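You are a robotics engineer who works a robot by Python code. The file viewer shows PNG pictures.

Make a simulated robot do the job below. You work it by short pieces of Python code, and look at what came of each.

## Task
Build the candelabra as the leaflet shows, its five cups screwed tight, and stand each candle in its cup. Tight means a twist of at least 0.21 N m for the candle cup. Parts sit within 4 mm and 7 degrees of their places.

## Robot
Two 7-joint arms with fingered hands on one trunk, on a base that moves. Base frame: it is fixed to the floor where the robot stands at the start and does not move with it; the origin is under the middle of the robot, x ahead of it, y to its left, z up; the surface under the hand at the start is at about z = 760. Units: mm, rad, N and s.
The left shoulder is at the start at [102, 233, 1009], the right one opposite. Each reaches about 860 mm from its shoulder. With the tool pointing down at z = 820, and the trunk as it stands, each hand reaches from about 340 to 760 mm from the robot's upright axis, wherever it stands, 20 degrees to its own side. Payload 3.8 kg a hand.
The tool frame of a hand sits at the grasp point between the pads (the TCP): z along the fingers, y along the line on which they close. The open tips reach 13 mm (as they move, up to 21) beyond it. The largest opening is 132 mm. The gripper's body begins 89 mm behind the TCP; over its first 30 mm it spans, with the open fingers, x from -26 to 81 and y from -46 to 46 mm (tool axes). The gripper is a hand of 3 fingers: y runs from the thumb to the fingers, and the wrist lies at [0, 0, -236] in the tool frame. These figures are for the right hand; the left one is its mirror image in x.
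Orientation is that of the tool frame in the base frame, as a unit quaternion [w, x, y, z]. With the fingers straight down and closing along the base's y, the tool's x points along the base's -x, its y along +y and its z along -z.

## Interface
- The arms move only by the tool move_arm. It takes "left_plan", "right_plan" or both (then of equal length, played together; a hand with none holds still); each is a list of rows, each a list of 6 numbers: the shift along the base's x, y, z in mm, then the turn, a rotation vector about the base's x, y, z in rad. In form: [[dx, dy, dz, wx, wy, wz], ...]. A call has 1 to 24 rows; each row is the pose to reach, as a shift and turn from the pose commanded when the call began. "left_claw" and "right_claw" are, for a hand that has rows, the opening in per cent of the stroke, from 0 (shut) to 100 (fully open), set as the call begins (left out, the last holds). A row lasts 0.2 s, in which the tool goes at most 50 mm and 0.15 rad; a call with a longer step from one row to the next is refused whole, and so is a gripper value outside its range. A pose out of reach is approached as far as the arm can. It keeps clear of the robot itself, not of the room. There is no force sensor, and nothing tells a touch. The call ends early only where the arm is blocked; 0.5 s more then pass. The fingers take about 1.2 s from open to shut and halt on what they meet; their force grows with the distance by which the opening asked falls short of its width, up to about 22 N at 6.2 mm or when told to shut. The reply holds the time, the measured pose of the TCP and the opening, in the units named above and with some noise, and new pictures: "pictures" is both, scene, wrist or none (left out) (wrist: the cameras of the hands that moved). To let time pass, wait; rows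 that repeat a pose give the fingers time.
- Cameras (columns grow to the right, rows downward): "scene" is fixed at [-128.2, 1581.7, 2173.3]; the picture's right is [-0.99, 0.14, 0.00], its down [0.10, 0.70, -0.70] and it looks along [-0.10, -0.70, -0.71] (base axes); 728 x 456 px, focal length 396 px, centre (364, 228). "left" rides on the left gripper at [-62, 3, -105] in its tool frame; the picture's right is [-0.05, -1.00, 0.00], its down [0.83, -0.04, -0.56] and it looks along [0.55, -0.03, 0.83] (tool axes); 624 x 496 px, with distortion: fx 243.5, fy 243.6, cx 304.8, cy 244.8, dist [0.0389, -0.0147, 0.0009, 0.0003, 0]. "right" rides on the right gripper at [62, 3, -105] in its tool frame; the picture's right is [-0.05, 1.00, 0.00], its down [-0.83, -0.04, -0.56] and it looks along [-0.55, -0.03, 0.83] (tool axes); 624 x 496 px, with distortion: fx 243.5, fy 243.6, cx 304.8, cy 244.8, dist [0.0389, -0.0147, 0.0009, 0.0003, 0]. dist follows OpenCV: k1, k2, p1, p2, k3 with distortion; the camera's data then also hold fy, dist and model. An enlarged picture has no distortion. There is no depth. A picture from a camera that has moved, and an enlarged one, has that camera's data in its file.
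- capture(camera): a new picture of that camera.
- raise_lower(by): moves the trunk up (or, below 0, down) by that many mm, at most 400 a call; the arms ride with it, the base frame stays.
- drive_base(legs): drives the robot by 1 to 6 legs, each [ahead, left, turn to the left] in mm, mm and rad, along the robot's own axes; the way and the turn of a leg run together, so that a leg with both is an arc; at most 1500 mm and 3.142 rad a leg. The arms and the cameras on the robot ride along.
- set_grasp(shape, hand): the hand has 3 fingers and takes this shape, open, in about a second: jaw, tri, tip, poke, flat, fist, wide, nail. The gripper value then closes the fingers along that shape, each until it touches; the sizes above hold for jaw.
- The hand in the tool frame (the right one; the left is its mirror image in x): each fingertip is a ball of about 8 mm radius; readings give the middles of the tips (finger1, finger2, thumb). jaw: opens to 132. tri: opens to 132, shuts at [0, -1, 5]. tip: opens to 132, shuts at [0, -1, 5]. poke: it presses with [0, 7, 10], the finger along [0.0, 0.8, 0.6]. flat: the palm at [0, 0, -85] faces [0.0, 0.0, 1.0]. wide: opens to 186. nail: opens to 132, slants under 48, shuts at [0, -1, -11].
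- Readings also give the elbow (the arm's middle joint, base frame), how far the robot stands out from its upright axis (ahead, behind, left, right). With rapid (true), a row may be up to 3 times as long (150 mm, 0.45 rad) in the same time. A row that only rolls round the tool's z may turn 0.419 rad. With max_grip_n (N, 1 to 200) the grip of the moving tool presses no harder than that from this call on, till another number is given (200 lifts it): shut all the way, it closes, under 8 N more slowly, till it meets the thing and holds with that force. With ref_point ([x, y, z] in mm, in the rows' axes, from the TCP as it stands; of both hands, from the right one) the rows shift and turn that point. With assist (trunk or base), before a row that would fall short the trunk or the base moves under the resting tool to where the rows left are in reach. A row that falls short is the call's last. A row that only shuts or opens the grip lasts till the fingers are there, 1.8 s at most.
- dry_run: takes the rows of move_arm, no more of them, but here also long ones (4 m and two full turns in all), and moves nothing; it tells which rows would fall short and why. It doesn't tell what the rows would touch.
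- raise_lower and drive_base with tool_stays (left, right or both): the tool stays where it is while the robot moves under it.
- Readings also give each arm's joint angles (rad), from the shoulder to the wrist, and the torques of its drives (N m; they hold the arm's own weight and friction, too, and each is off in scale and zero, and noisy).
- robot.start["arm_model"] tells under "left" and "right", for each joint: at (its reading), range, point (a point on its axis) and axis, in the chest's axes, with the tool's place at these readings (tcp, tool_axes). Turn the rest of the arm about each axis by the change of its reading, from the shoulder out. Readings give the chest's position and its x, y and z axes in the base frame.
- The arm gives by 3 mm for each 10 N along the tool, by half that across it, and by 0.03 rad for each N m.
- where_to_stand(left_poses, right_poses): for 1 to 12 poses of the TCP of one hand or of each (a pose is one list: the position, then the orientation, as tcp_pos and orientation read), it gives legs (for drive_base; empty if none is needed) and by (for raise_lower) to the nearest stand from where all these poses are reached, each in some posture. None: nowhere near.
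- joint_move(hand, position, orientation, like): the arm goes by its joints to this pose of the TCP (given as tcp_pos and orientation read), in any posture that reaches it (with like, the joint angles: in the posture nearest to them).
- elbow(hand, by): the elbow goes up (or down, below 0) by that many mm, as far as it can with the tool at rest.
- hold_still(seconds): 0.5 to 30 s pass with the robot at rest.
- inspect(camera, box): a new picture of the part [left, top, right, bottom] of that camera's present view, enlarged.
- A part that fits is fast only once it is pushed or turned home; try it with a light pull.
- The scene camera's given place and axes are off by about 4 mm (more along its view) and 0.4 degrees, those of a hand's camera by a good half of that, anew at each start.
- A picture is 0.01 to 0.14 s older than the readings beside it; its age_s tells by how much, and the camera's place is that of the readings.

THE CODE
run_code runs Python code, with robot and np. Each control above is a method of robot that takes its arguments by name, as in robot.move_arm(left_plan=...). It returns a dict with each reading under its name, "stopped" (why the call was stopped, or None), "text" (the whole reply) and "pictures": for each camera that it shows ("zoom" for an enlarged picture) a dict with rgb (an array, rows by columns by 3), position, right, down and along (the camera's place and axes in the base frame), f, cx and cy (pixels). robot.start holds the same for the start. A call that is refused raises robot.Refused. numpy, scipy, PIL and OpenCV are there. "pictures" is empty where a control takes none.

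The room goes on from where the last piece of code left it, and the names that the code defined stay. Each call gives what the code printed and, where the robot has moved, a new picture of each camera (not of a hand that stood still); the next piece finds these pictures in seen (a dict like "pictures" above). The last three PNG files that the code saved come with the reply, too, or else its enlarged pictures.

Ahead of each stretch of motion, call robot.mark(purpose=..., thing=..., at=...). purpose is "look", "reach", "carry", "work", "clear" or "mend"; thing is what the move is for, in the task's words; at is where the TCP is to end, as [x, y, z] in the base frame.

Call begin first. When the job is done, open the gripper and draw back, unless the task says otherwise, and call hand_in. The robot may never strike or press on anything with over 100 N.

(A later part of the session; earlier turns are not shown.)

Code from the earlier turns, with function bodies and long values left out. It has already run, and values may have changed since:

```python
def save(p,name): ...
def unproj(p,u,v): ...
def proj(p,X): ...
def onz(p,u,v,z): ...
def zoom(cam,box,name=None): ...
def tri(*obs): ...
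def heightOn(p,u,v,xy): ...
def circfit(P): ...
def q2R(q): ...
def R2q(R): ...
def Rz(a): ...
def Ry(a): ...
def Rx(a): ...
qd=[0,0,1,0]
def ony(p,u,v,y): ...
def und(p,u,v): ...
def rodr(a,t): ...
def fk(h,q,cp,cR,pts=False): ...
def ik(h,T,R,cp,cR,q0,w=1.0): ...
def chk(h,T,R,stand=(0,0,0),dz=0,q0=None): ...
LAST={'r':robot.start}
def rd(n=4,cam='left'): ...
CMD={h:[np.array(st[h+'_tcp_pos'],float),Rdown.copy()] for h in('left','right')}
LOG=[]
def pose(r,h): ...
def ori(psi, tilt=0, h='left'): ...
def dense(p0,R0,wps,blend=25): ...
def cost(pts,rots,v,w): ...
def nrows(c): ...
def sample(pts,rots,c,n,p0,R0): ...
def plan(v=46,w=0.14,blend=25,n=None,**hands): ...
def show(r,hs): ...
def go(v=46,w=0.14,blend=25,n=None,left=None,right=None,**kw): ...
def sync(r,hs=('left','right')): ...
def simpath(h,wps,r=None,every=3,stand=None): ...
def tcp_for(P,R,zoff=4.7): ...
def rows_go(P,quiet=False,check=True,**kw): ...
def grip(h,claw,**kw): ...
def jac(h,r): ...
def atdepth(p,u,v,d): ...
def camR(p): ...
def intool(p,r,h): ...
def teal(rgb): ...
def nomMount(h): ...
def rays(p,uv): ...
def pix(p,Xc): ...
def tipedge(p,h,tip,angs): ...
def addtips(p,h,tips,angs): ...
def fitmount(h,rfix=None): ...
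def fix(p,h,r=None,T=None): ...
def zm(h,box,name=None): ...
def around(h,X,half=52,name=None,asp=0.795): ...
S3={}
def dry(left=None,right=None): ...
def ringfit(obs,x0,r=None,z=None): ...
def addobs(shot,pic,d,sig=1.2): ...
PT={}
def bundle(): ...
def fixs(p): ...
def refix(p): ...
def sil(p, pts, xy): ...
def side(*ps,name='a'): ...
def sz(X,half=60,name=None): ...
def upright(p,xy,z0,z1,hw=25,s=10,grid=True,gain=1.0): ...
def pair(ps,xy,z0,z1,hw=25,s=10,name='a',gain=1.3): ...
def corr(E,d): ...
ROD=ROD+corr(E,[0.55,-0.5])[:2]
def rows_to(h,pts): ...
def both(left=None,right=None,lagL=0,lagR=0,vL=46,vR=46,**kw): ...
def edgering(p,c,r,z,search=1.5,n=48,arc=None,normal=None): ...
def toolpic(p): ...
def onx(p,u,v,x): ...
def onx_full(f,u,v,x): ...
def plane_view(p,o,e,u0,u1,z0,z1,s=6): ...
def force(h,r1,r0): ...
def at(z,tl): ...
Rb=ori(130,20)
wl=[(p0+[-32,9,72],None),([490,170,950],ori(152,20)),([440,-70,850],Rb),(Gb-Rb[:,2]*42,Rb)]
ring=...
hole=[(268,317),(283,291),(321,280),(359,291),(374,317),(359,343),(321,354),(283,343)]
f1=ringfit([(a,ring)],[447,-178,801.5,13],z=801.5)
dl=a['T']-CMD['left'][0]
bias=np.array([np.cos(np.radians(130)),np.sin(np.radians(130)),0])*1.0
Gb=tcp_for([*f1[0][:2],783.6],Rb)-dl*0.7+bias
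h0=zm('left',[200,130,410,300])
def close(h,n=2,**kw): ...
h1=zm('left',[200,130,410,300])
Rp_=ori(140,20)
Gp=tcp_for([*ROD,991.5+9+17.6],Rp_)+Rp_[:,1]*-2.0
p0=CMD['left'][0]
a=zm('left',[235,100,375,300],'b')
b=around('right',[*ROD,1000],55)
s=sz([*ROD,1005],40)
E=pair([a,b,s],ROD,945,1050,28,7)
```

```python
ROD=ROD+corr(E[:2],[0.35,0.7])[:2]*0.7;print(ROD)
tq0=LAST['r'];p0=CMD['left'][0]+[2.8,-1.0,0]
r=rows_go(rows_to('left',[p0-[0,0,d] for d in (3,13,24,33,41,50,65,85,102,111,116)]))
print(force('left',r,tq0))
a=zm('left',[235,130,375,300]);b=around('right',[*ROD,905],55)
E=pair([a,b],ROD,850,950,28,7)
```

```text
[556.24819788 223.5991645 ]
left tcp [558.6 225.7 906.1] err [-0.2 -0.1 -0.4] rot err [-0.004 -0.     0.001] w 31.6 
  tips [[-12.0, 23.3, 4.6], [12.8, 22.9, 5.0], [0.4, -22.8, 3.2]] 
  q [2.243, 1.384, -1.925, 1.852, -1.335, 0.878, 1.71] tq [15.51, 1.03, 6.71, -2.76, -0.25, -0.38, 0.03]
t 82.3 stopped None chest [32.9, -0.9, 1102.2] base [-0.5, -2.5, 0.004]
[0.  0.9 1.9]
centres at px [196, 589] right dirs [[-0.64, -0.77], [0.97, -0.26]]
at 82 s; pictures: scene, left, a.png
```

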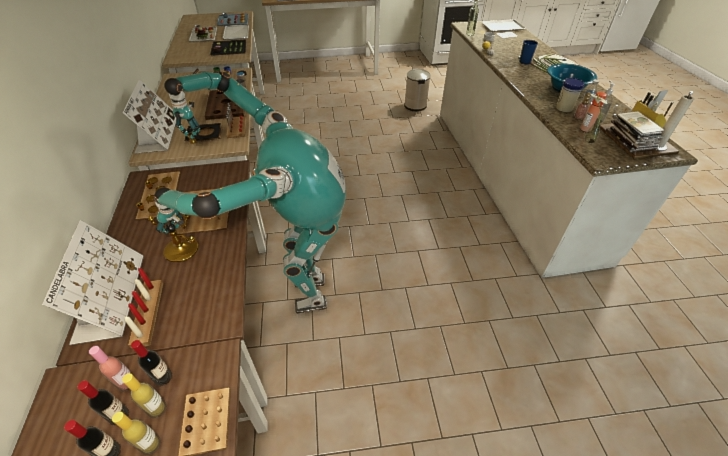

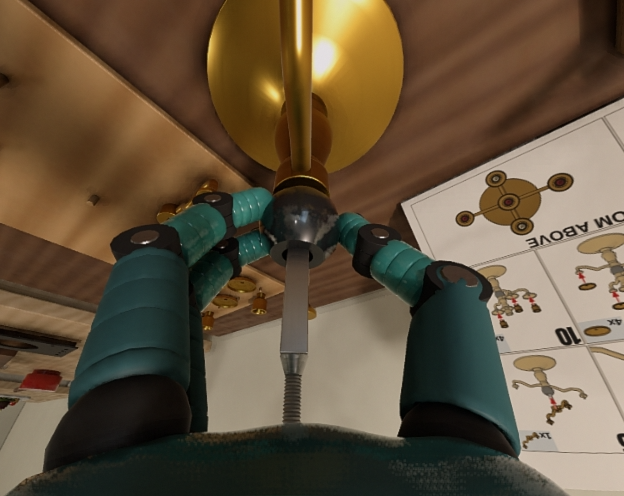

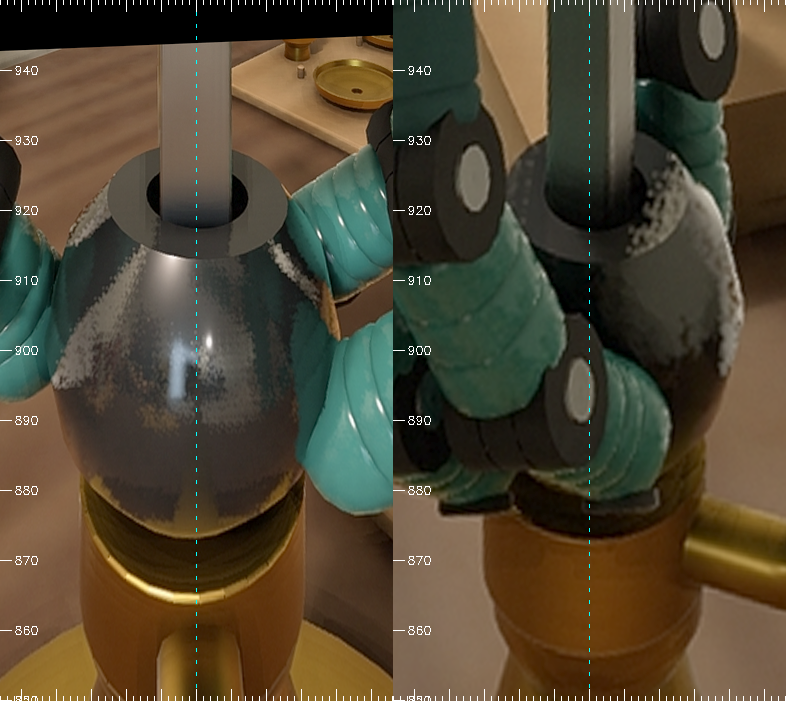

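```python
robot.mark(purpose='clear',thing='black ball',at=[535,243,1010])
r=go(left=[(CMD['left'][0]-[0,0,1.3],None)],quiet=True)
r=grip('left',46)
Ra=ori(75,0);Ga=tcp_for([564.9,7.3,777.0],Ra)
robot.mark(purpose='reach',thing='short arm',at=Ga.tolist())
p0=CMD['left'][0]
wl=[(p0+[-22,18,80],None),([530,215,1022],ori(130,15)),([545,90,985],ori(102,5)),(Ga+[0,5,80],Ra),(Ga+[0,0,36],Ra)]
r=go(left=wl)
r=grip('left',34) if False else r
a=around('left',[564.9,7.3,780],70,'a');print(a['T']-CMD['left'][0])
b=around('right',[*ROD,900],70,'b')
```

```text
left tcp [557.6 224.5 906.8] err [-1.2 -1.3  1.6] rot err [-0.001 -0.004  0.002] w 59.6 
  tips [[-11.7, 37.7, 5.1], [12.1, 37.7, 4.7], [-0.2, -38.7, 4.1]] 
  q [2.239, 1.382, -1.925, 1.852, -1.339, 0.876, 1.71] tq [14.79, 1.23, 6.17, -2.84, -0.01, -0.22, -0.04]
t 84.1 stopped None chest [32.8, -1.0, 1102.3] base [-0.5, -2.5, 0.004]
left tcp [563.9   7.4 818.1] err [-1.   0.1  0.4] rot err [-0.002 -0.001  0.004] w 60.0 
  tips [[-11.7, 37.7, 5.1], [12.1, 37.7, 4.7], [-0.2, -38.7, 4.1]] 
  q [2.115, 0.55, -1.808, 1.248, -1.234, 1.185, 0.791] tq [20.93, 5.32, 5.36, -2.14, -0.08, -0.02, -0.05]
t 87.2 stopped None chest [34.3, 0.4, 1102.3] base [-0.5, -2.5, 0.004]
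[-0.79471066  0.52720997 -0.58043004]
at 87 s; pictures: scene, left, a.png, b.png
```

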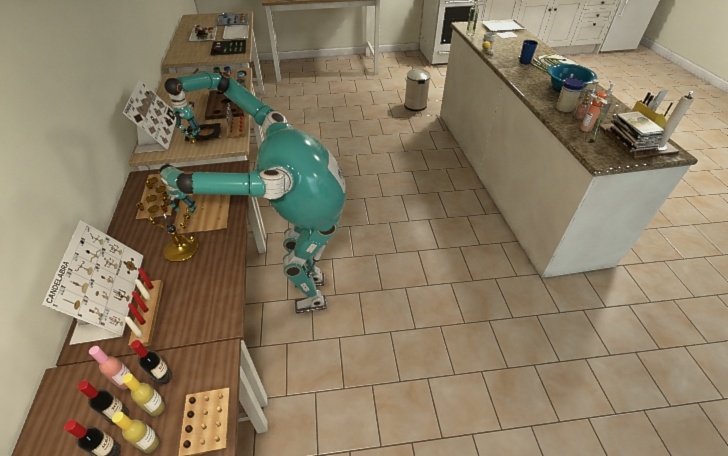

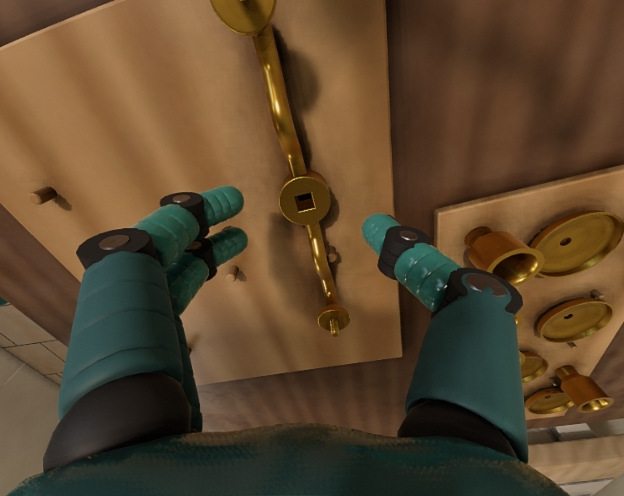

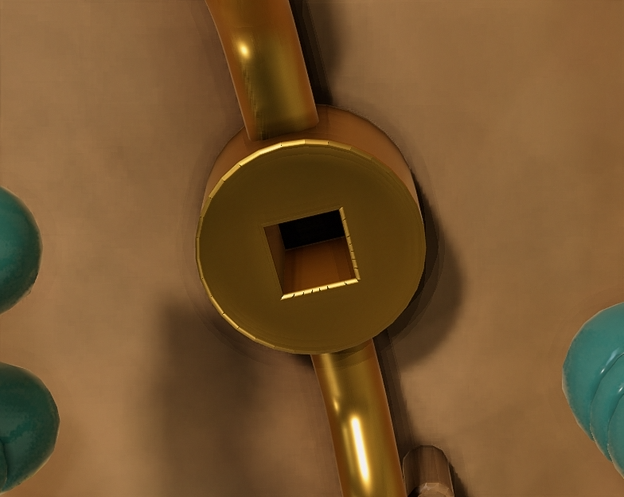

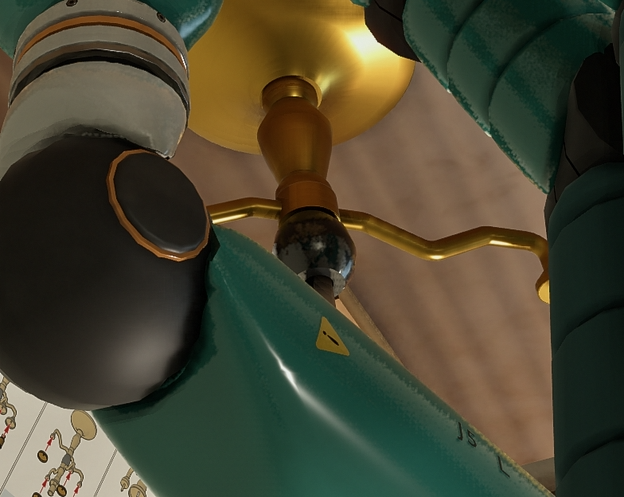

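```python
ring=[(196,250),(210,195),(250,155),(305,140),(365,152),(408,190),(425,245),(412,298),(372,338),(315,354),(255,341),(212,303)]
f1=ringfit([(a,ring)],[565,7,783.2,16],z=783.2);print(f1)
S3['b2L']=zm('left',[424,160,624,420])
dl=a['T']-CMD['left'][0]
bias=np.array([np.cos(np.radians(75)),np.sin(np.radians(75)),0])*1.0
Ga=tcp_for([*f1[0][:2],776.3],Ra)-dl*0.7+bias
r=go(left=[(Ga,Ra)],v=16,left_claw=36)
h0=zm('left',[200,130,410,300]);print(h0['T'])
r=close('left')
h1=zm('left',[200,130,410,300]);h1w=zm('left',[180,0,470,430])
robot.mark(purpose='carry',thing='short arm',at=[556,224,936])
r=go(left=[(CMD['left'][0]+[0,0,30],None)],v=14)
h2=zm('left',[200,130,410,300]);side(h0,h1,h2)
h2w=zm('left',[180,0,470,430]);side(h1w,h2w,name='b')
```

```text
(array([564.79,   7.96, 783.2 ,  16.03]), 0.8)
left tcp [564.7   8.8 782.8] err [-0.9  0.2  1.4] rot err [-0.004 -0.001  0.004] w 46.9 
  tips [[-12.6, 31.2, 5.6], [12.4, 30.7, 5.4], [-0.1, -31.7, 4.6]] 
  q [2.056, 0.518, -1.824, 1.213, -1.265, 1.14, 0.785] tq [19.52, 4.3, 4.72, -2.98, -0.08, 0.15, -0.07]
t 88.3 stopped None chest [34.1, 0.2, 1102.3] base [-0.5, -2.5, 0.004]
[564.91257632   8.91108252 781.97982405]
left tcp [564.5   8.6 782.5] err [-1.1  0.   1.1] rot err [-0.002 -0.001  0.005] w 26.1 
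  tips [[-12.5, 18.5, 4.9], [11.6, 20.2, 4.8], [0.2, -23.7, 3.5]] 
  q [2.058, 0.52, -1.826, 1.216, -1.265, 1.14, 0.787] tq [20.26, 5.16, 5.06, -2.71, -0.28, -0.16, -0.05]
t 89.6 stopped None chest [33.8, 0.4, 1102.3] base [-0.5, -2.5, 0.004]
left tcp [565.7   9.6 813. ] err [0.1 1.  1.6] rot err [-0.002 -0.001  0.004] w 25.4 
  tips [[-12.4, 18.1, 4.6], [12.0, 19.4, 5.1], [-0.7, -20.5, 2.7]] 
  q [2.101, 0.548, -1.803, 1.239, -1.244, 1.183, 0.789] tq [21.62, 5.22, 6.11, -3.27, 0.06, 0.19, -0.09]
t 90.8 stopped None chest [34.4, 0.3, 1102.3] base [-0.5, -2.5, 0.004]
at 91 s; pictures: scene, left, a.png, b.png
```

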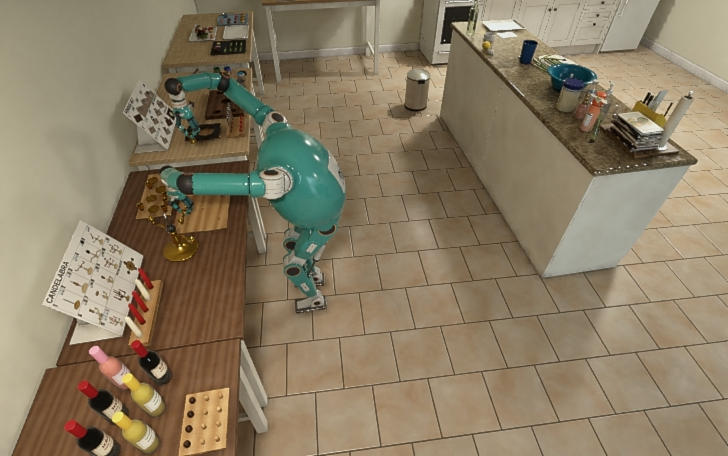

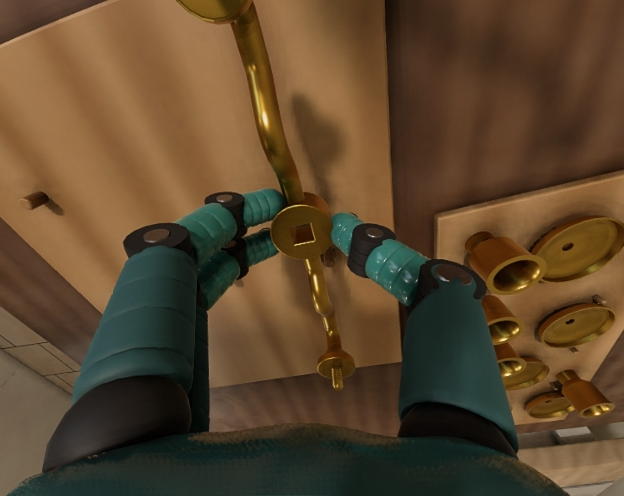

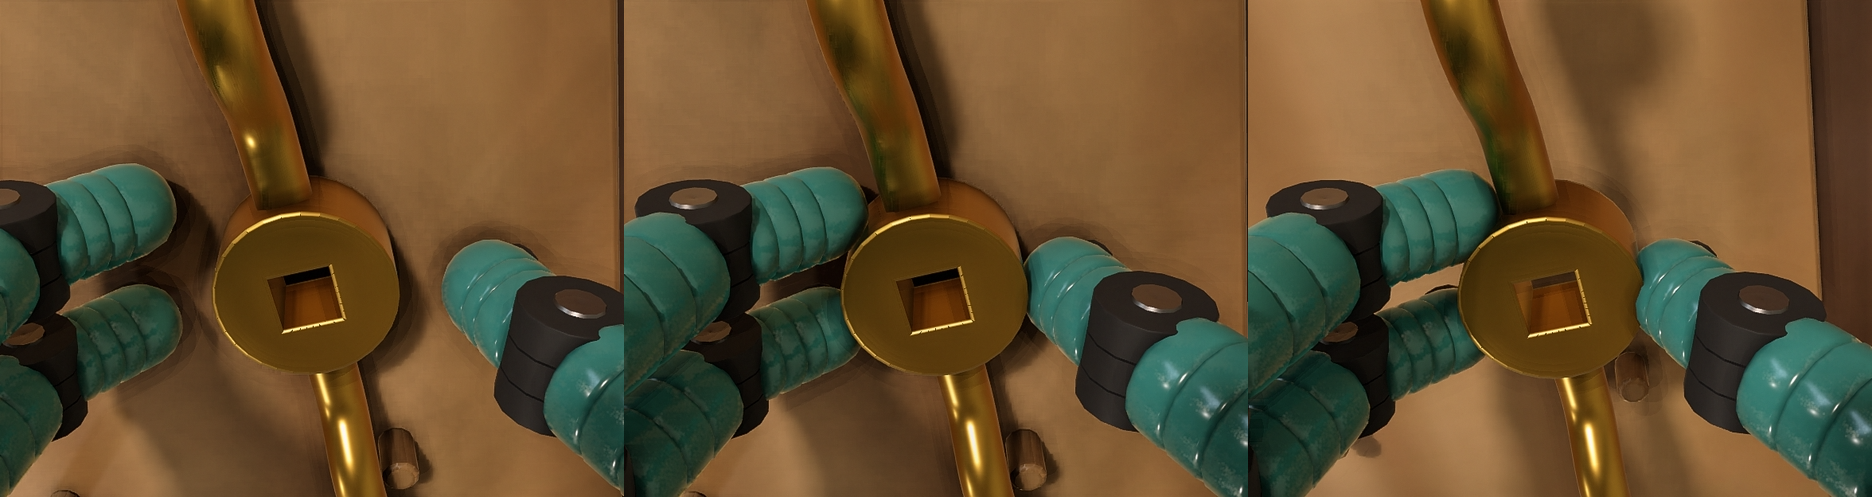

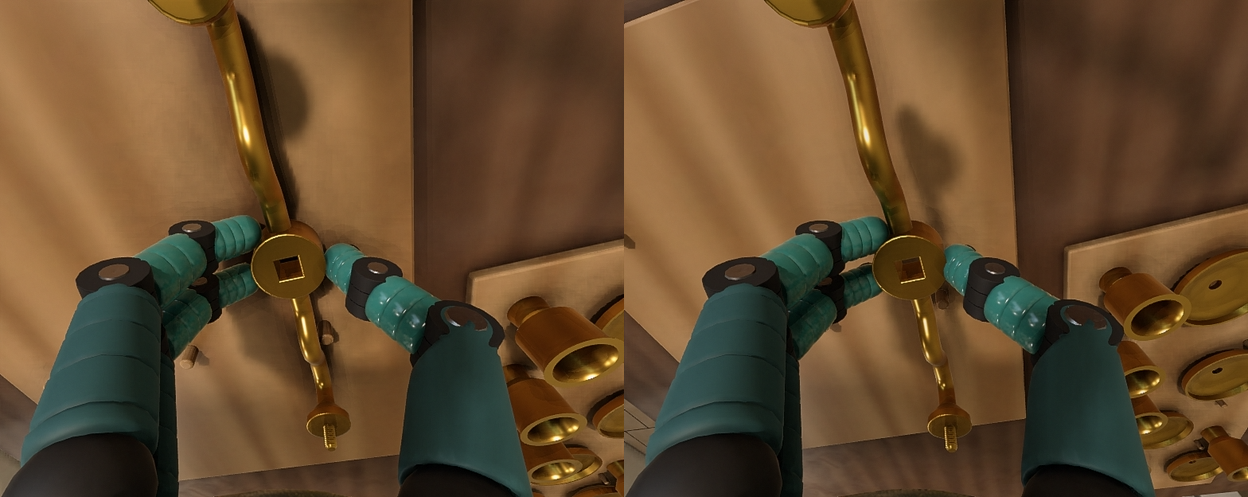

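```python
tp=toolpic(h2)
ring=[(210,300),(222,255),(255,226),(300,215),(345,224),(378,252),(378,338),(345,368),(302,378),(255,366),(224,338)]
f1=ringfit([(tp,ring)],[-1,1,-1.5,16],r=16);print(f1)
zt=f1[0][2]
sq=np.array([onz(tp,u,v,zt) for u,v in [(263,283),(331,269),(344,324),(281,339)]]);print(sq.mean(0).round(2))
for i in range(4):
    d=sq[(i+1)%4]-sq[i];print(np.linalg.norm(d).round(2),np.degrees(np.arctan2(d[1],d[0])).round(1))
tw=toolpic(h2w);X=onz(tw,327,447,zt-31);ang=np.degrees(np.arctan2(*(X-sq.mean(0))[1::-1]));print(X,np.linalg.norm(X[:2]-sq.mean(0)[:2]),ang)
hubT=np.r_[sq.mean(0)[:2]+[-1.8,0],zt]
PS=54+ang
Rp_=ori(PS,0)
Gp=np.r_[ROD,0]-Rp_@np.r_[hubT[:2],0];Gp[2]=991.5+8+16
wl=[([563,25,900],ori(70)),([560,95,1020],ori(55)),(Gp+[0,-20,4],Rp_),(Gp,Rp_)]
r=go(left=wl,v=42)
a=zm('left',[245,110,365,280],'b');b=around('right',[*ROD,1000],60);s=sz([*ROD,1005],40)
E=pair([a,b,s],ROD,930,1050,25,7)
```

```text
(array([ 1.41,  0.9 , -0.62, 16.  ]), 2.6)
[ 1.96  0.35 -0.62]
11.79 -106.1
11.24 -15.5
11.6 71.2
11.8 163.5
[ 87.07242614 -24.46028506 -31.62      ] 88.66046204891663 -16.25248196082078
left tcp [ 556.4  223.4 1014.6] err [-0.2 -0.  -0.9] rot err [-0.001  0.004  0.003] w 24.8 
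  tips [[-12.4, 18.1, 4.6], [12.0, 19.4, 5.1], [0.0, -20.6, 2.9]] 
  q [2.309, 1.182, -1.663, 1.485, -1.162, 1.571, -0.159] tq [18.22, 1.51, 6.64, -3.83, -0.06, 0.15, 0.0]
t 93.3 stopped None chest [35.0, 0.4, 1100.0] base [-0.5, -2.5, 0.004]
centres at px [175, 526, 877] right dirs [[-0.65, 0.76], [0.97, -0.26], [-0.89, -0.45]]
at 93 s; pictures: scene, left, b.png, a.png
```

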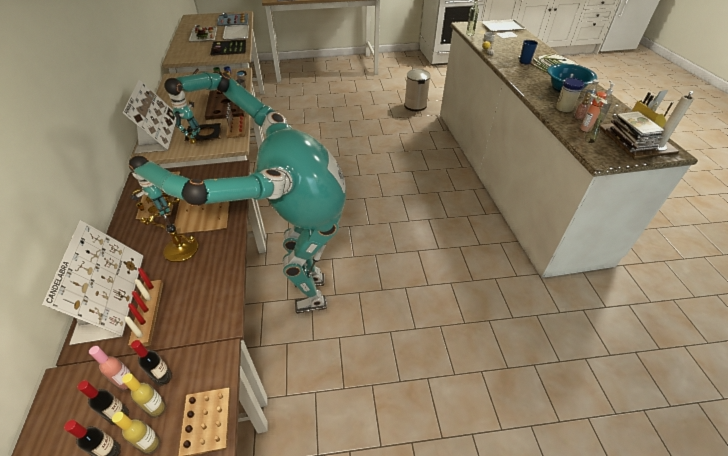

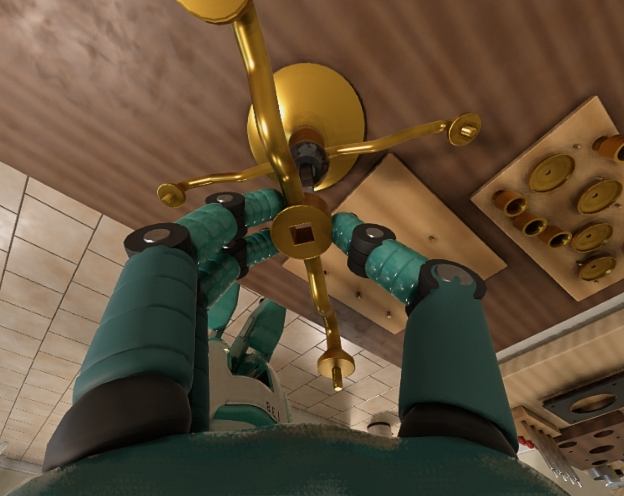

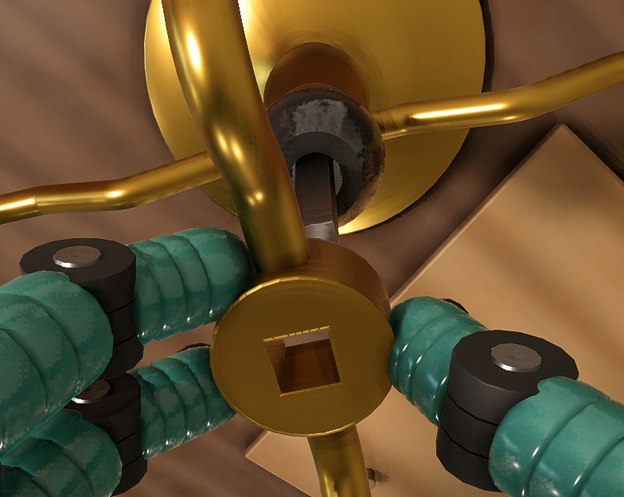

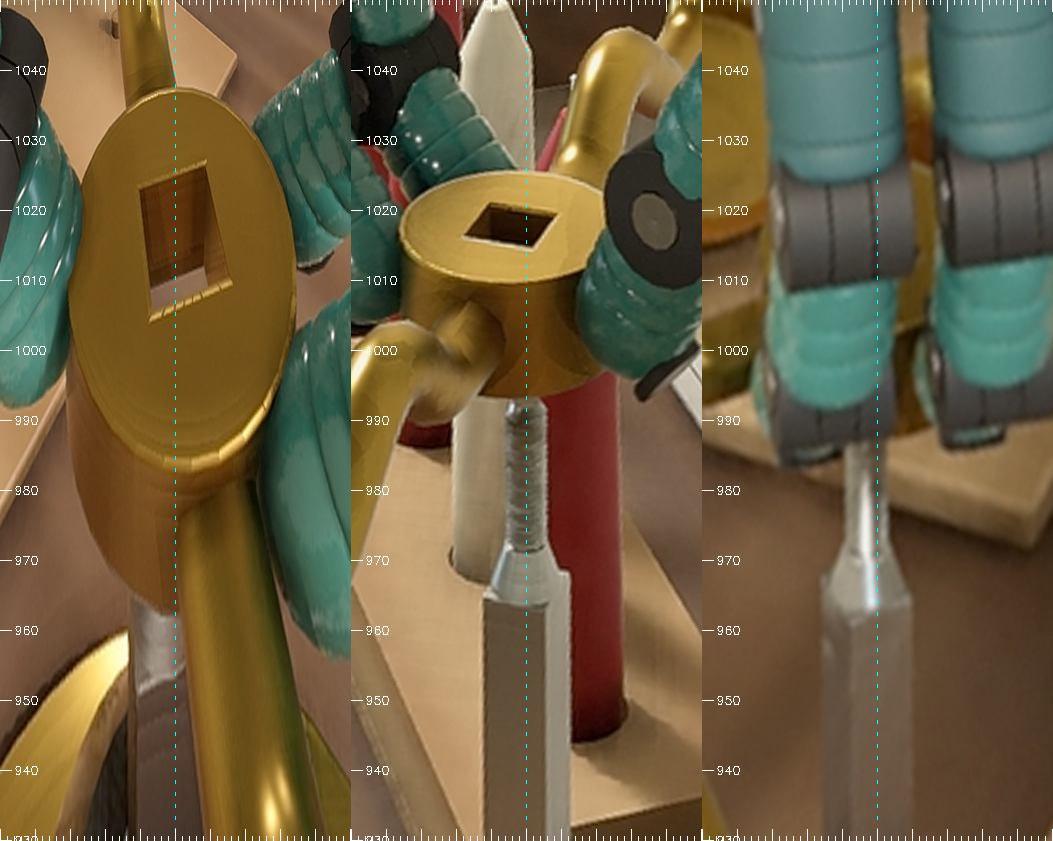

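```python
S3['longL4']=zm('left',[140,90,500,376])
tq0=LAST['r'];p0=CMD['left'][0]+[1.6,-0.1,0]
r=rows_go(rows_to('left',[p0-[0,0,d] for d in (3,12,22,29,34,39,44,50)]))
print(force('left',r,tq0))
a=zm('left',[225,130,385,300],'b');b=around('right',[*ROD,970],60)
E=pair([a,b],ROD,910,1010,25,7)
```

```text
left tcp [558.3 223.  965.1] err [ 0.1 -0.3 -0.4] rot err [-0.     0.006  0.005] w 24.8 
  tips [[-12.4, 18.1, 4.6], [12.0, 19.4, 5.1], [-0.5, -20.5, 2.8]] 
  q [2.227, 1.178, -1.677, 1.534, -1.211, 1.478, -0.133] tq [18.23, 2.02, 6.64, -3.06, -0.13, 0.07, 0.0]
t 95.2 stopped None chest [34.8, 0.4, 1100.0] base [-0.5, -2.5, 0.004]
[ 0.3 -0.  -0.3]
centres at px [175, 526] right dirs [[-0.62, 0.78], [0.97, -0.26]]
at 95 s; pictures: scene, left, b.png, a.png
```

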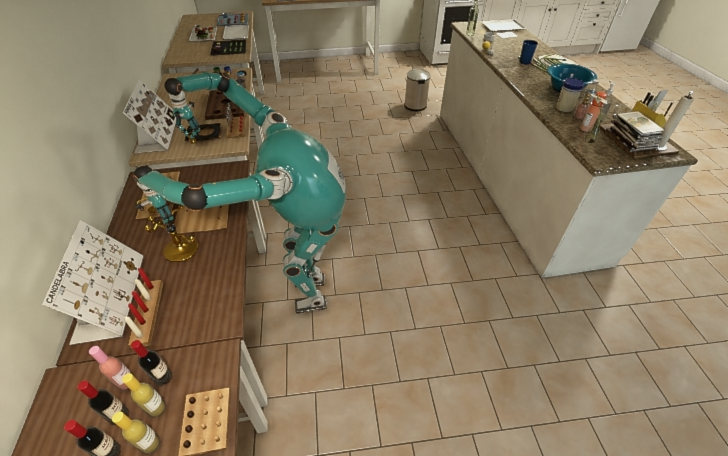

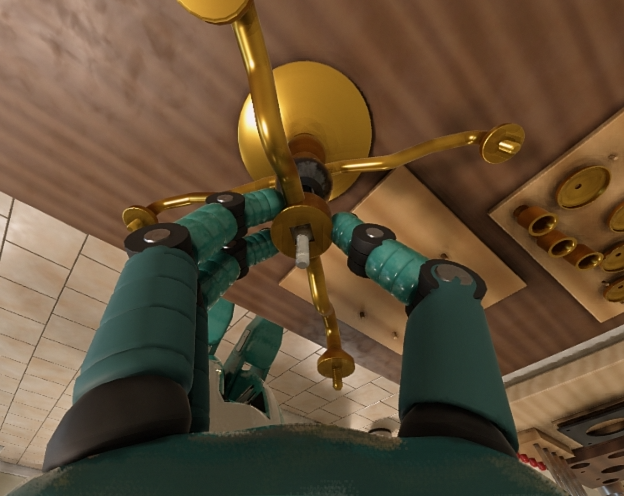

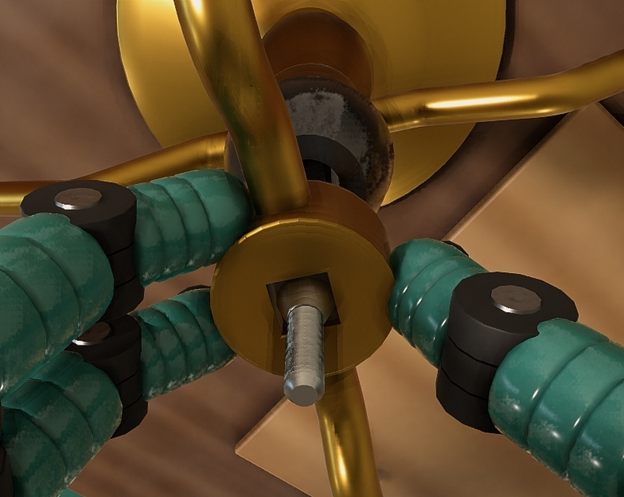

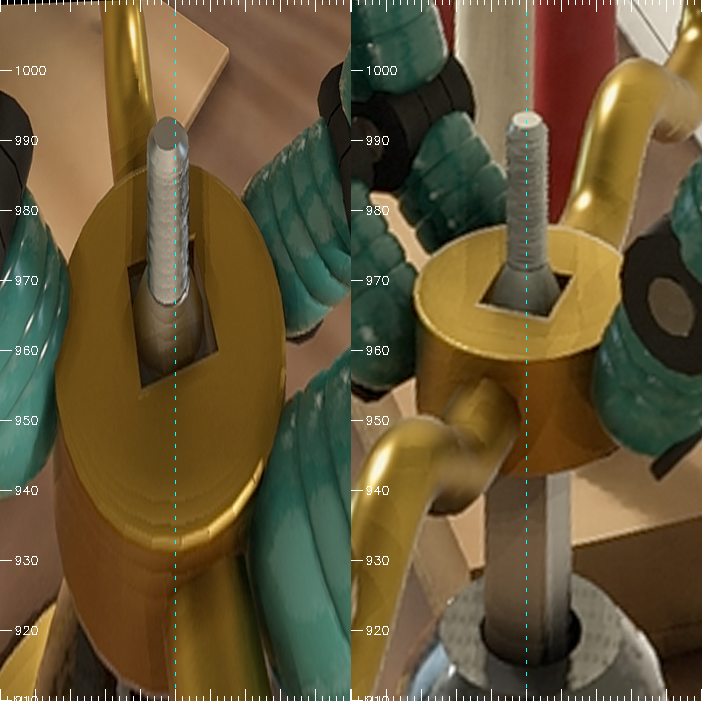

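```python
r=go(left=[(CMD['left'][0]-[0,0,30],None)],v=12,quiet=True)
robot.mark(purpose='clear',thing='short arm',at=[529,450,995])
r=grip('left',40)
p0=CMD['left'][0]
Ro=ori(95,25)
r=go(left=[(p0+[0,0,85],None),([545,340,1035],ori(66,12)),([529,450,995],Ro)],left_claw=100)
a=zm('left',[170,130,450,400],'a');S3['obs']=a
b=around('right',[*ROD,930],100,'b');S3['obsR']=b
```

```text
left tcp [557.5 223.1 935.9] err [-0.7 -0.2  0.4] rot err [-0.     0.006  0.005] w 52.3 
  tips [[-12.7, 34.0, 4.6], [12.4, 33.8, 5.1], [-0.1, -35.0, 4.8]] 
  q [2.185, 1.169, -1.707, 1.557, -1.234, 1.408, -0.122] tq [16.91, 2.68, 6.05, -2.71, -0.02, 0.1, -0.03]
t 97.6 stopped None chest [32.9, 0.6, 1100.5] base [-0.5, -2.5, 0.004]
left tcp [529.4 449.9 995.7] err [ 0.4 -0.1  0.7] rot err [-0.003 -0.001 -0.001] w 130.9 
  tips [[-12.0, 74.0, 4.9], [13.0, 73.9, 4.0], [0.4, -75.3, 3.6]] 
  q [2.039, 1.618, -1.651, 1.162, -0.834, 1.557, 0.049] tq [12.98, 1.56, 6.06, -2.37, 0.27, 0.08, -0.03]
t 100.2 stopped None chest [33.0, 0.3, 1103.1] base [-0.5, -2.5, 0.004]
at 100 s; pictures: scene, left, a.png, b.png
```

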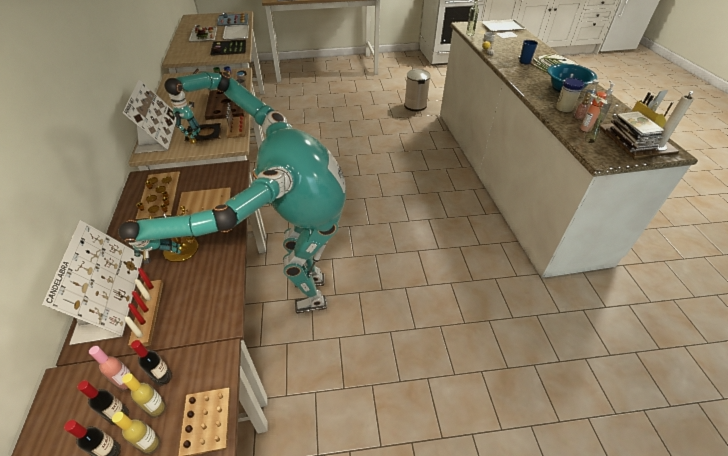

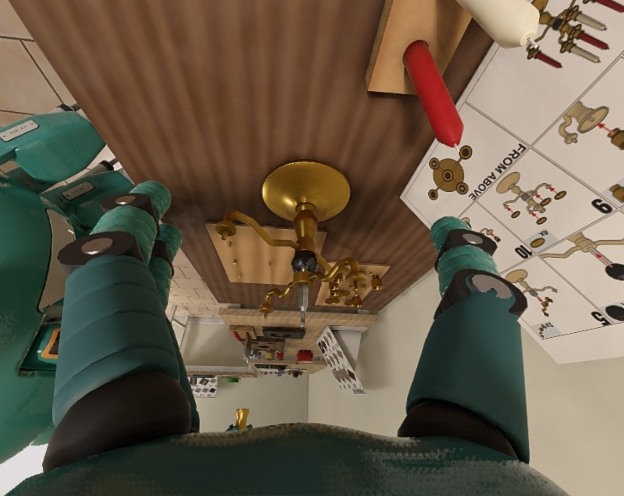

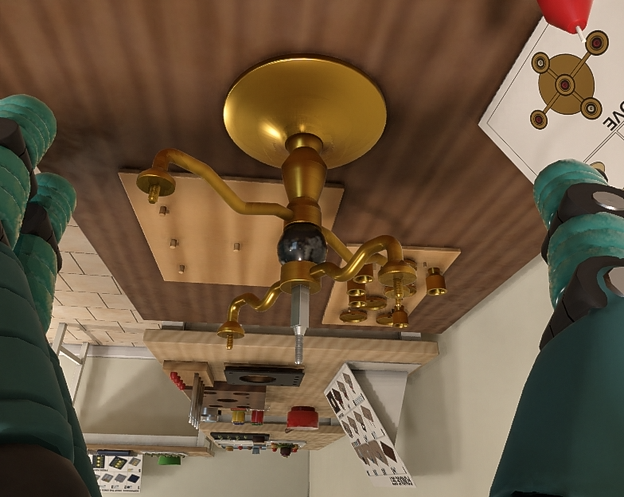

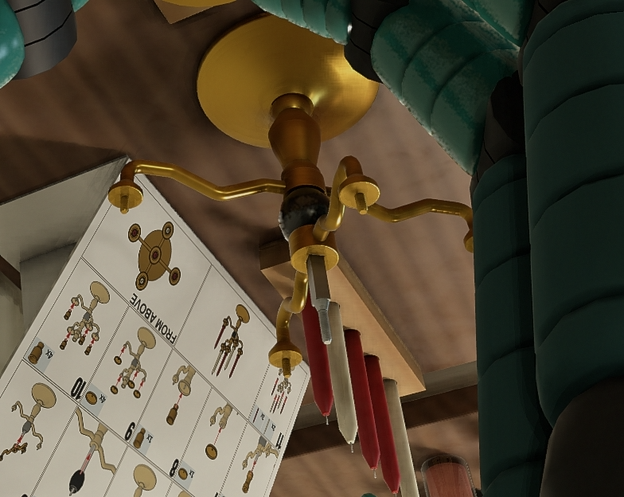

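```python
print(robot.where_to_stand(right_poses=[[802,-313,778]+qd,[806,-81,800]+qd,[608,298,1000]+qd,[450,299,940]+qd,[556,224,1050]+qd])['text'])
robot.mark(purpose='carry',thing='spool',at=[556,224,984])
r=robot.drive_base(legs=[[180,125,0]],tool_stays='left');LAST['r']=r;print(r['text'])
```

```text
legs: [[225.0, 75.0, 0.0], [0.0, 0.0, 0.262]]
by: 0.0
time_s: 105.5
left_tcp_pos: [529.9, 450.3, 995.0]
left_orientation: [0.147, 0.719, -0.66, 0.161]
left_width: 130.9
left_shape: tip
left_fingertips: [[-12.0, 74.0, 4.9], [13.0, 73.9, 4.0], [0.4, -75.3, 3.6]]
left_joint angles: [2.208, 2.122, -1.627, 2.194, -0.911, 1.361, 0.576]
left_joint torques: [5.12, -1.26, 5.47, -2.42, 0.37, -0.09, -0.07]
left_elbow: [251.9, 673.7, 1191.6]
right_tcp_pos: [648.5, -33.5, 1141.6]
right_orientation: [0.0, -0.558, 0.83, 0.002]
right_width: 21.7
right_shape: jaw
right_fingertips: [[12.6, 16.4, 4.2], [-11.7, 13.9, 4.6], [0.0, -19.6, 2.9]]
right_joint angles: [2.442, 1.161, -1.37, 1.613, 2.101, -1.857, -1.688]
right_joint torques: [13.71, 1.97, 5.59, -2.3, 0.08, 0.06, 0.0]
right_elbow: [488.5, -269.8, 1279.6]
trunk travel left (down, up): [-399.0, 82.0]
robot x, y, heading: [182.3, 125.4, 0.004]
stands out: [528.0, 280.0, 622.0, 461.0]
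chest position: [216.6, 124.3, 1100.6]
chest axes: [[0.9144, 0.0007, -0.4049], [-0.0008, 1.0, -0.0002], [0.4049, 0.0005, 0.9144]]
at 106 s; pictures: scene, right
```

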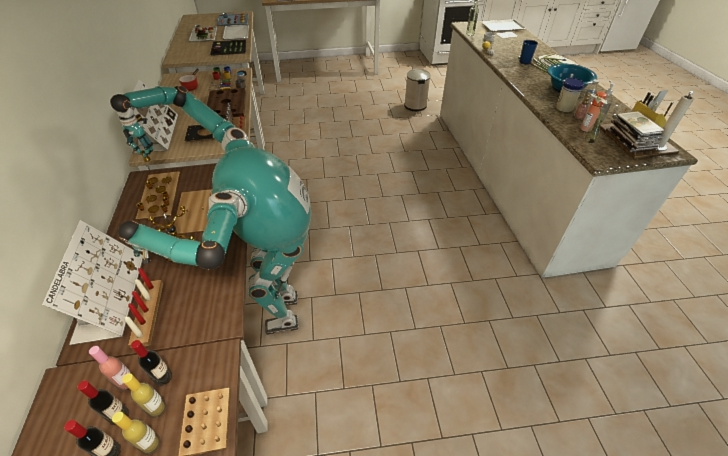

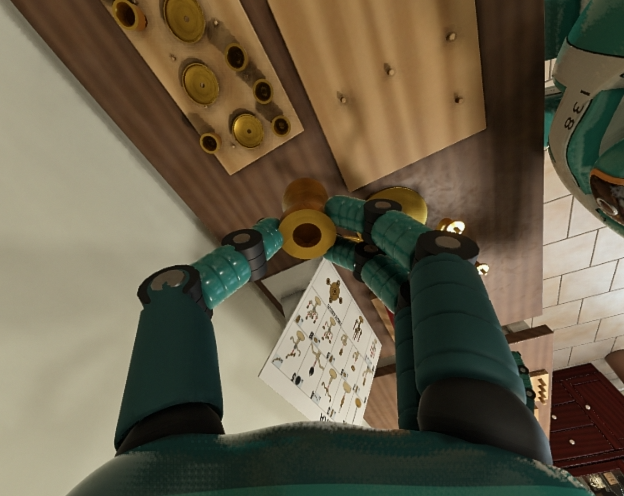

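```python
CMD['right'][0]=CMD['right'][0]+[182.8,127.9,0]
a=zm('right',[100,0,320,185],'a');S4={'b2':a}
print(a['T']-CMD['right'][0])
for k in ('p1','p2','p3','cA','cB','cC','cD','cE','d2','d3'):print(k,proj(a,PT[k]).round())
S3['b2L']=refix(S3['b2L']);save(S3['b2L'],'b.png')
```

```text
[-1.78798011 -1.9440872   1.47715529]
p1 [415. 350.]
p2 [290. 228.]
p3 [249.  54.]
cA [502. 337.]
cB [455. 243.]
cC [380. 154.]
cD [308. 384.]
cE [85. 42.]
d2 [564. 346.]
d3 [362. 468.]
at 106 s; pictures: a.png, b.png
```

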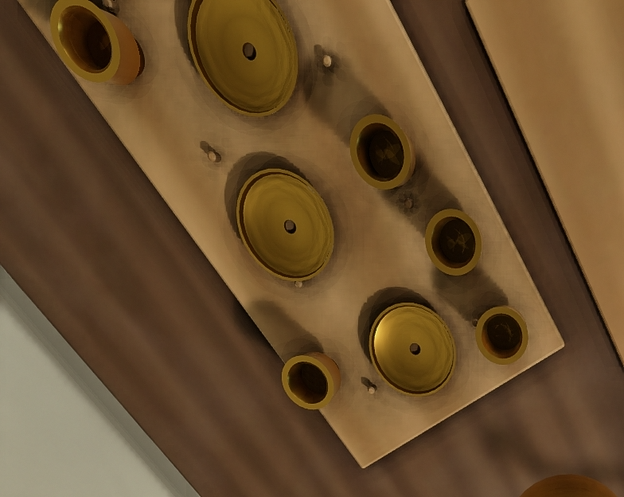

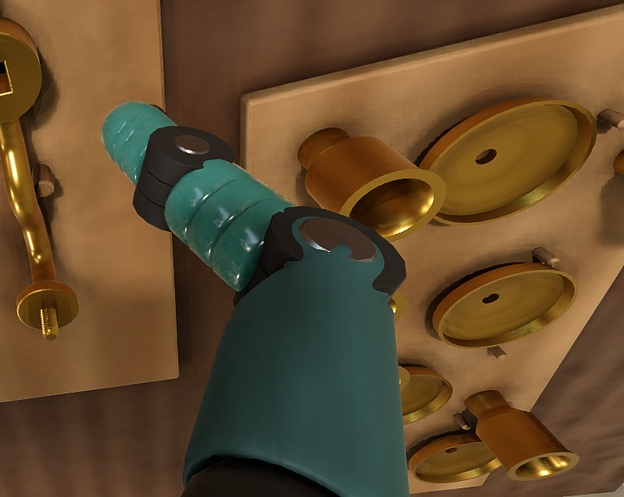

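```python
addobs('R4',a,dict(p1=(415,349),p2=(290,226),p3=(249,50),cA=(502,336),cB=(453,242),cC=(381,152),cD=(308,382),cE=(85,39),d2=(564,346),d3=(363,468)))
addobs('L4',S3['b2L'],dict(p1=(486,156),p2=(491,298),cA=(393,205),cE=(543,467),p5=(451,450),d2=(243,96)),2)
CMD['right'][0]=CMD['right'][0]+[-1.0,-1.2,1.2]
Rs_=ori(-10,0,'right');spT=np.array([2.0,-0.3,0])
Gp=np.r_[ROD,0]-Rs_@spT;Gp[2]=991.5+9+45
Ro=ori(80,25)
r=go(right=[([590,130,1085],ori(20,0,'right')),(Gp,Rs_)],left=[([602,452,995],Ro)])
a=zm('right',[235,110,375,290],'b');b=around('left',[*ROD,1000],52);s=sz([*ROD,1005],40)
E=pair([a,b,s],ROD,930,1060,25,7)
```

```text
left tcp [604.  451.8 994.7] err [ 2.  -0.2 -0.3] rot err [ 0.001 -0.001 -0.001] w 130.9 
  tips [[-12.0, 74.0, 4.9], [13.0, 73.9, 4.0], [0.4, -75.3, 3.6]] 
  q [2.157, 1.831, -1.634, 1.864, -0.862, 1.44, 0.265] tq [9.84, 0.31, 6.35, -2.31, 0.27, -0.12, -0.01]
right tcp [ 558.5  222.8 1046. ] err [ 0.2 -0.7  0.5] rot err [ 0.003 -0.006  0.   ] w 21.6 
  tips [[12.6, 16.4, 4.2], [-11.7, 13.9, 4.6], [0.0, -19.6, 2.9]] 
  q [2.635, 0.55, -1.6, 1.613, 2.232, -1.395, 0.113] tq [13.59, 6.45, 5.23, -3.74, -0.01, 0.17, -0.13]
t 108.2 stopped None chest [216.8, 124.0, 1100.1] base [182.3, 125.4, 0.004]
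centres at px [175, 526, 877] right dirs [[-0.2, -0.98], [-0.98, 0.19], [-0.89, -0.45]]
at 108 s; pictures: scene, right, left, b.png, a.png
```

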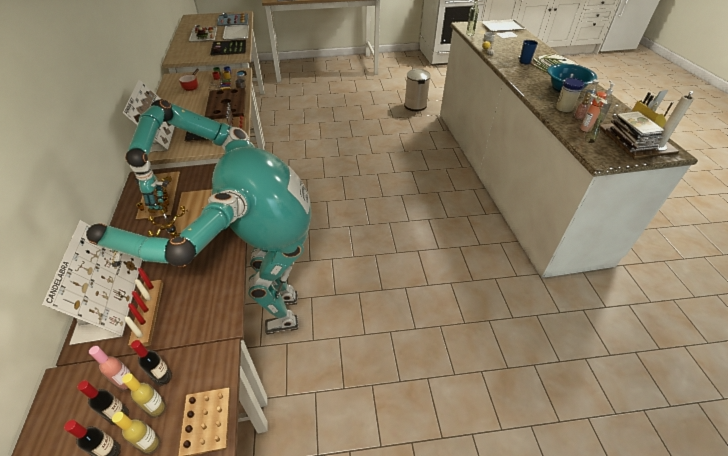

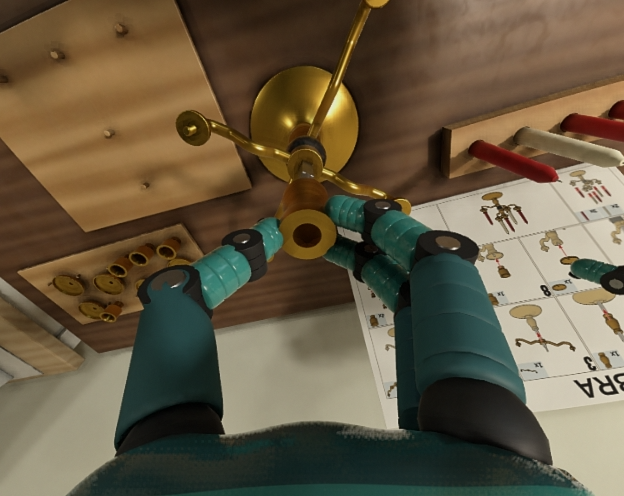

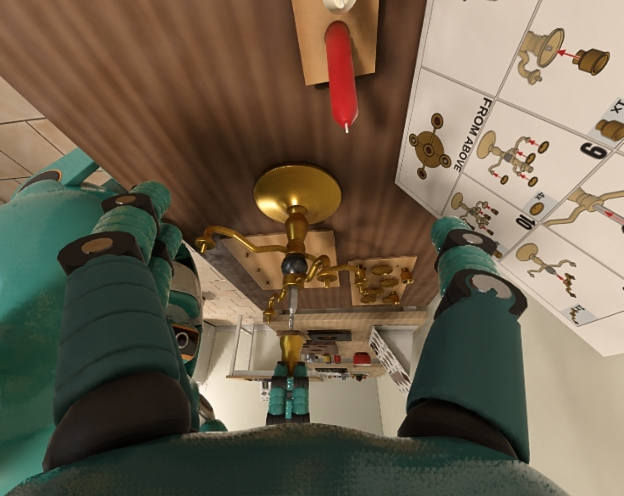

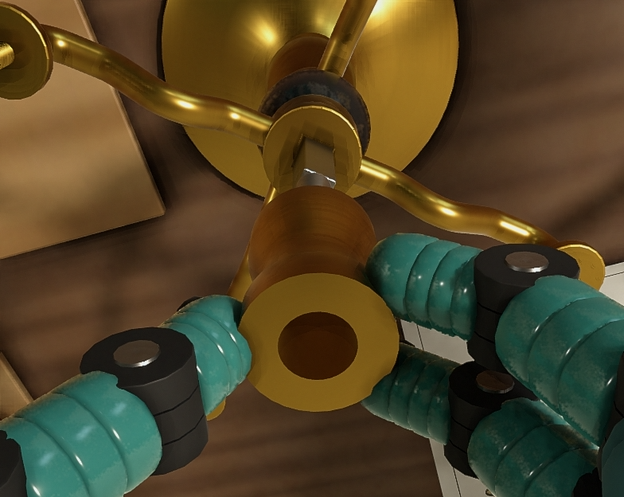

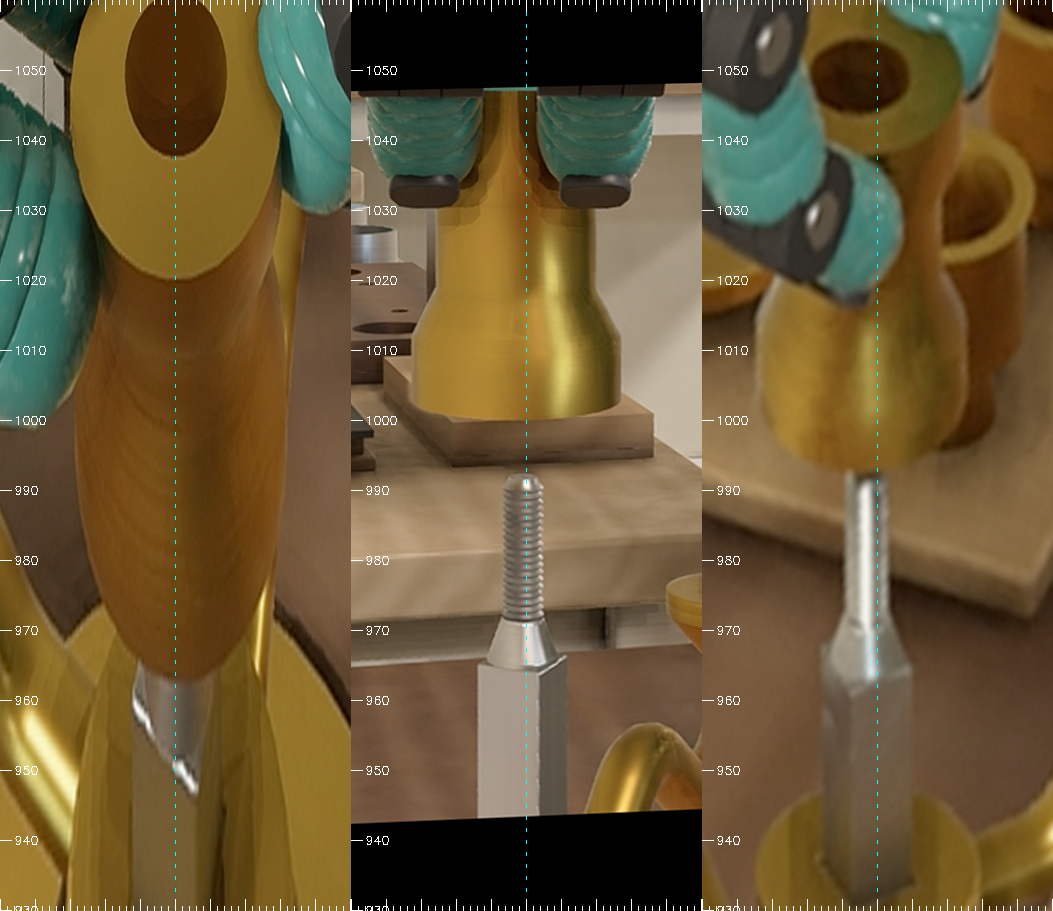

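```python
tq0=LAST['r'];p0=CMD['right'][0]+[-0.75,0.87,0]
r=rows_go(rows_to('right',[p0-[0,0,d] for d in (3,13,24,33,41,50,58,63.5)]))
print(force('right',r,tq0))
a=zm('right',[235,130,375,290],'b');b=around('left',[*ROD,950],60)
E=pair([a,b],ROD,900,1010,25,7)
```

```text
right tcp [558.4 224.2 982.3] err [ 0.9 -0.2  0.3] rot err [ 0.006 -0.005  0.002] w 21.6 
  tips [[12.2, 16.3, 3.7], [-11.7, 13.9, 4.6], [0.0, -19.6, 2.9]] 
  q [2.559, 0.517, -1.658, 1.698, 2.14, -1.265, 0.173] tq [14.17, 6.31, 4.5, -2.93, 0.04, 0.15, 0.03]
t 110.3 stopped None chest [216.9, 124.2, 1100.2] base [182.3, 125.4, 0.004]
[-0.3 -0.2 -0.6]
centres at px [175, 526] right dirs [[-0.2, -0.98], [-0.98, 0.19]]
at 110 s; pictures: scene, right, b.png, a.png
```

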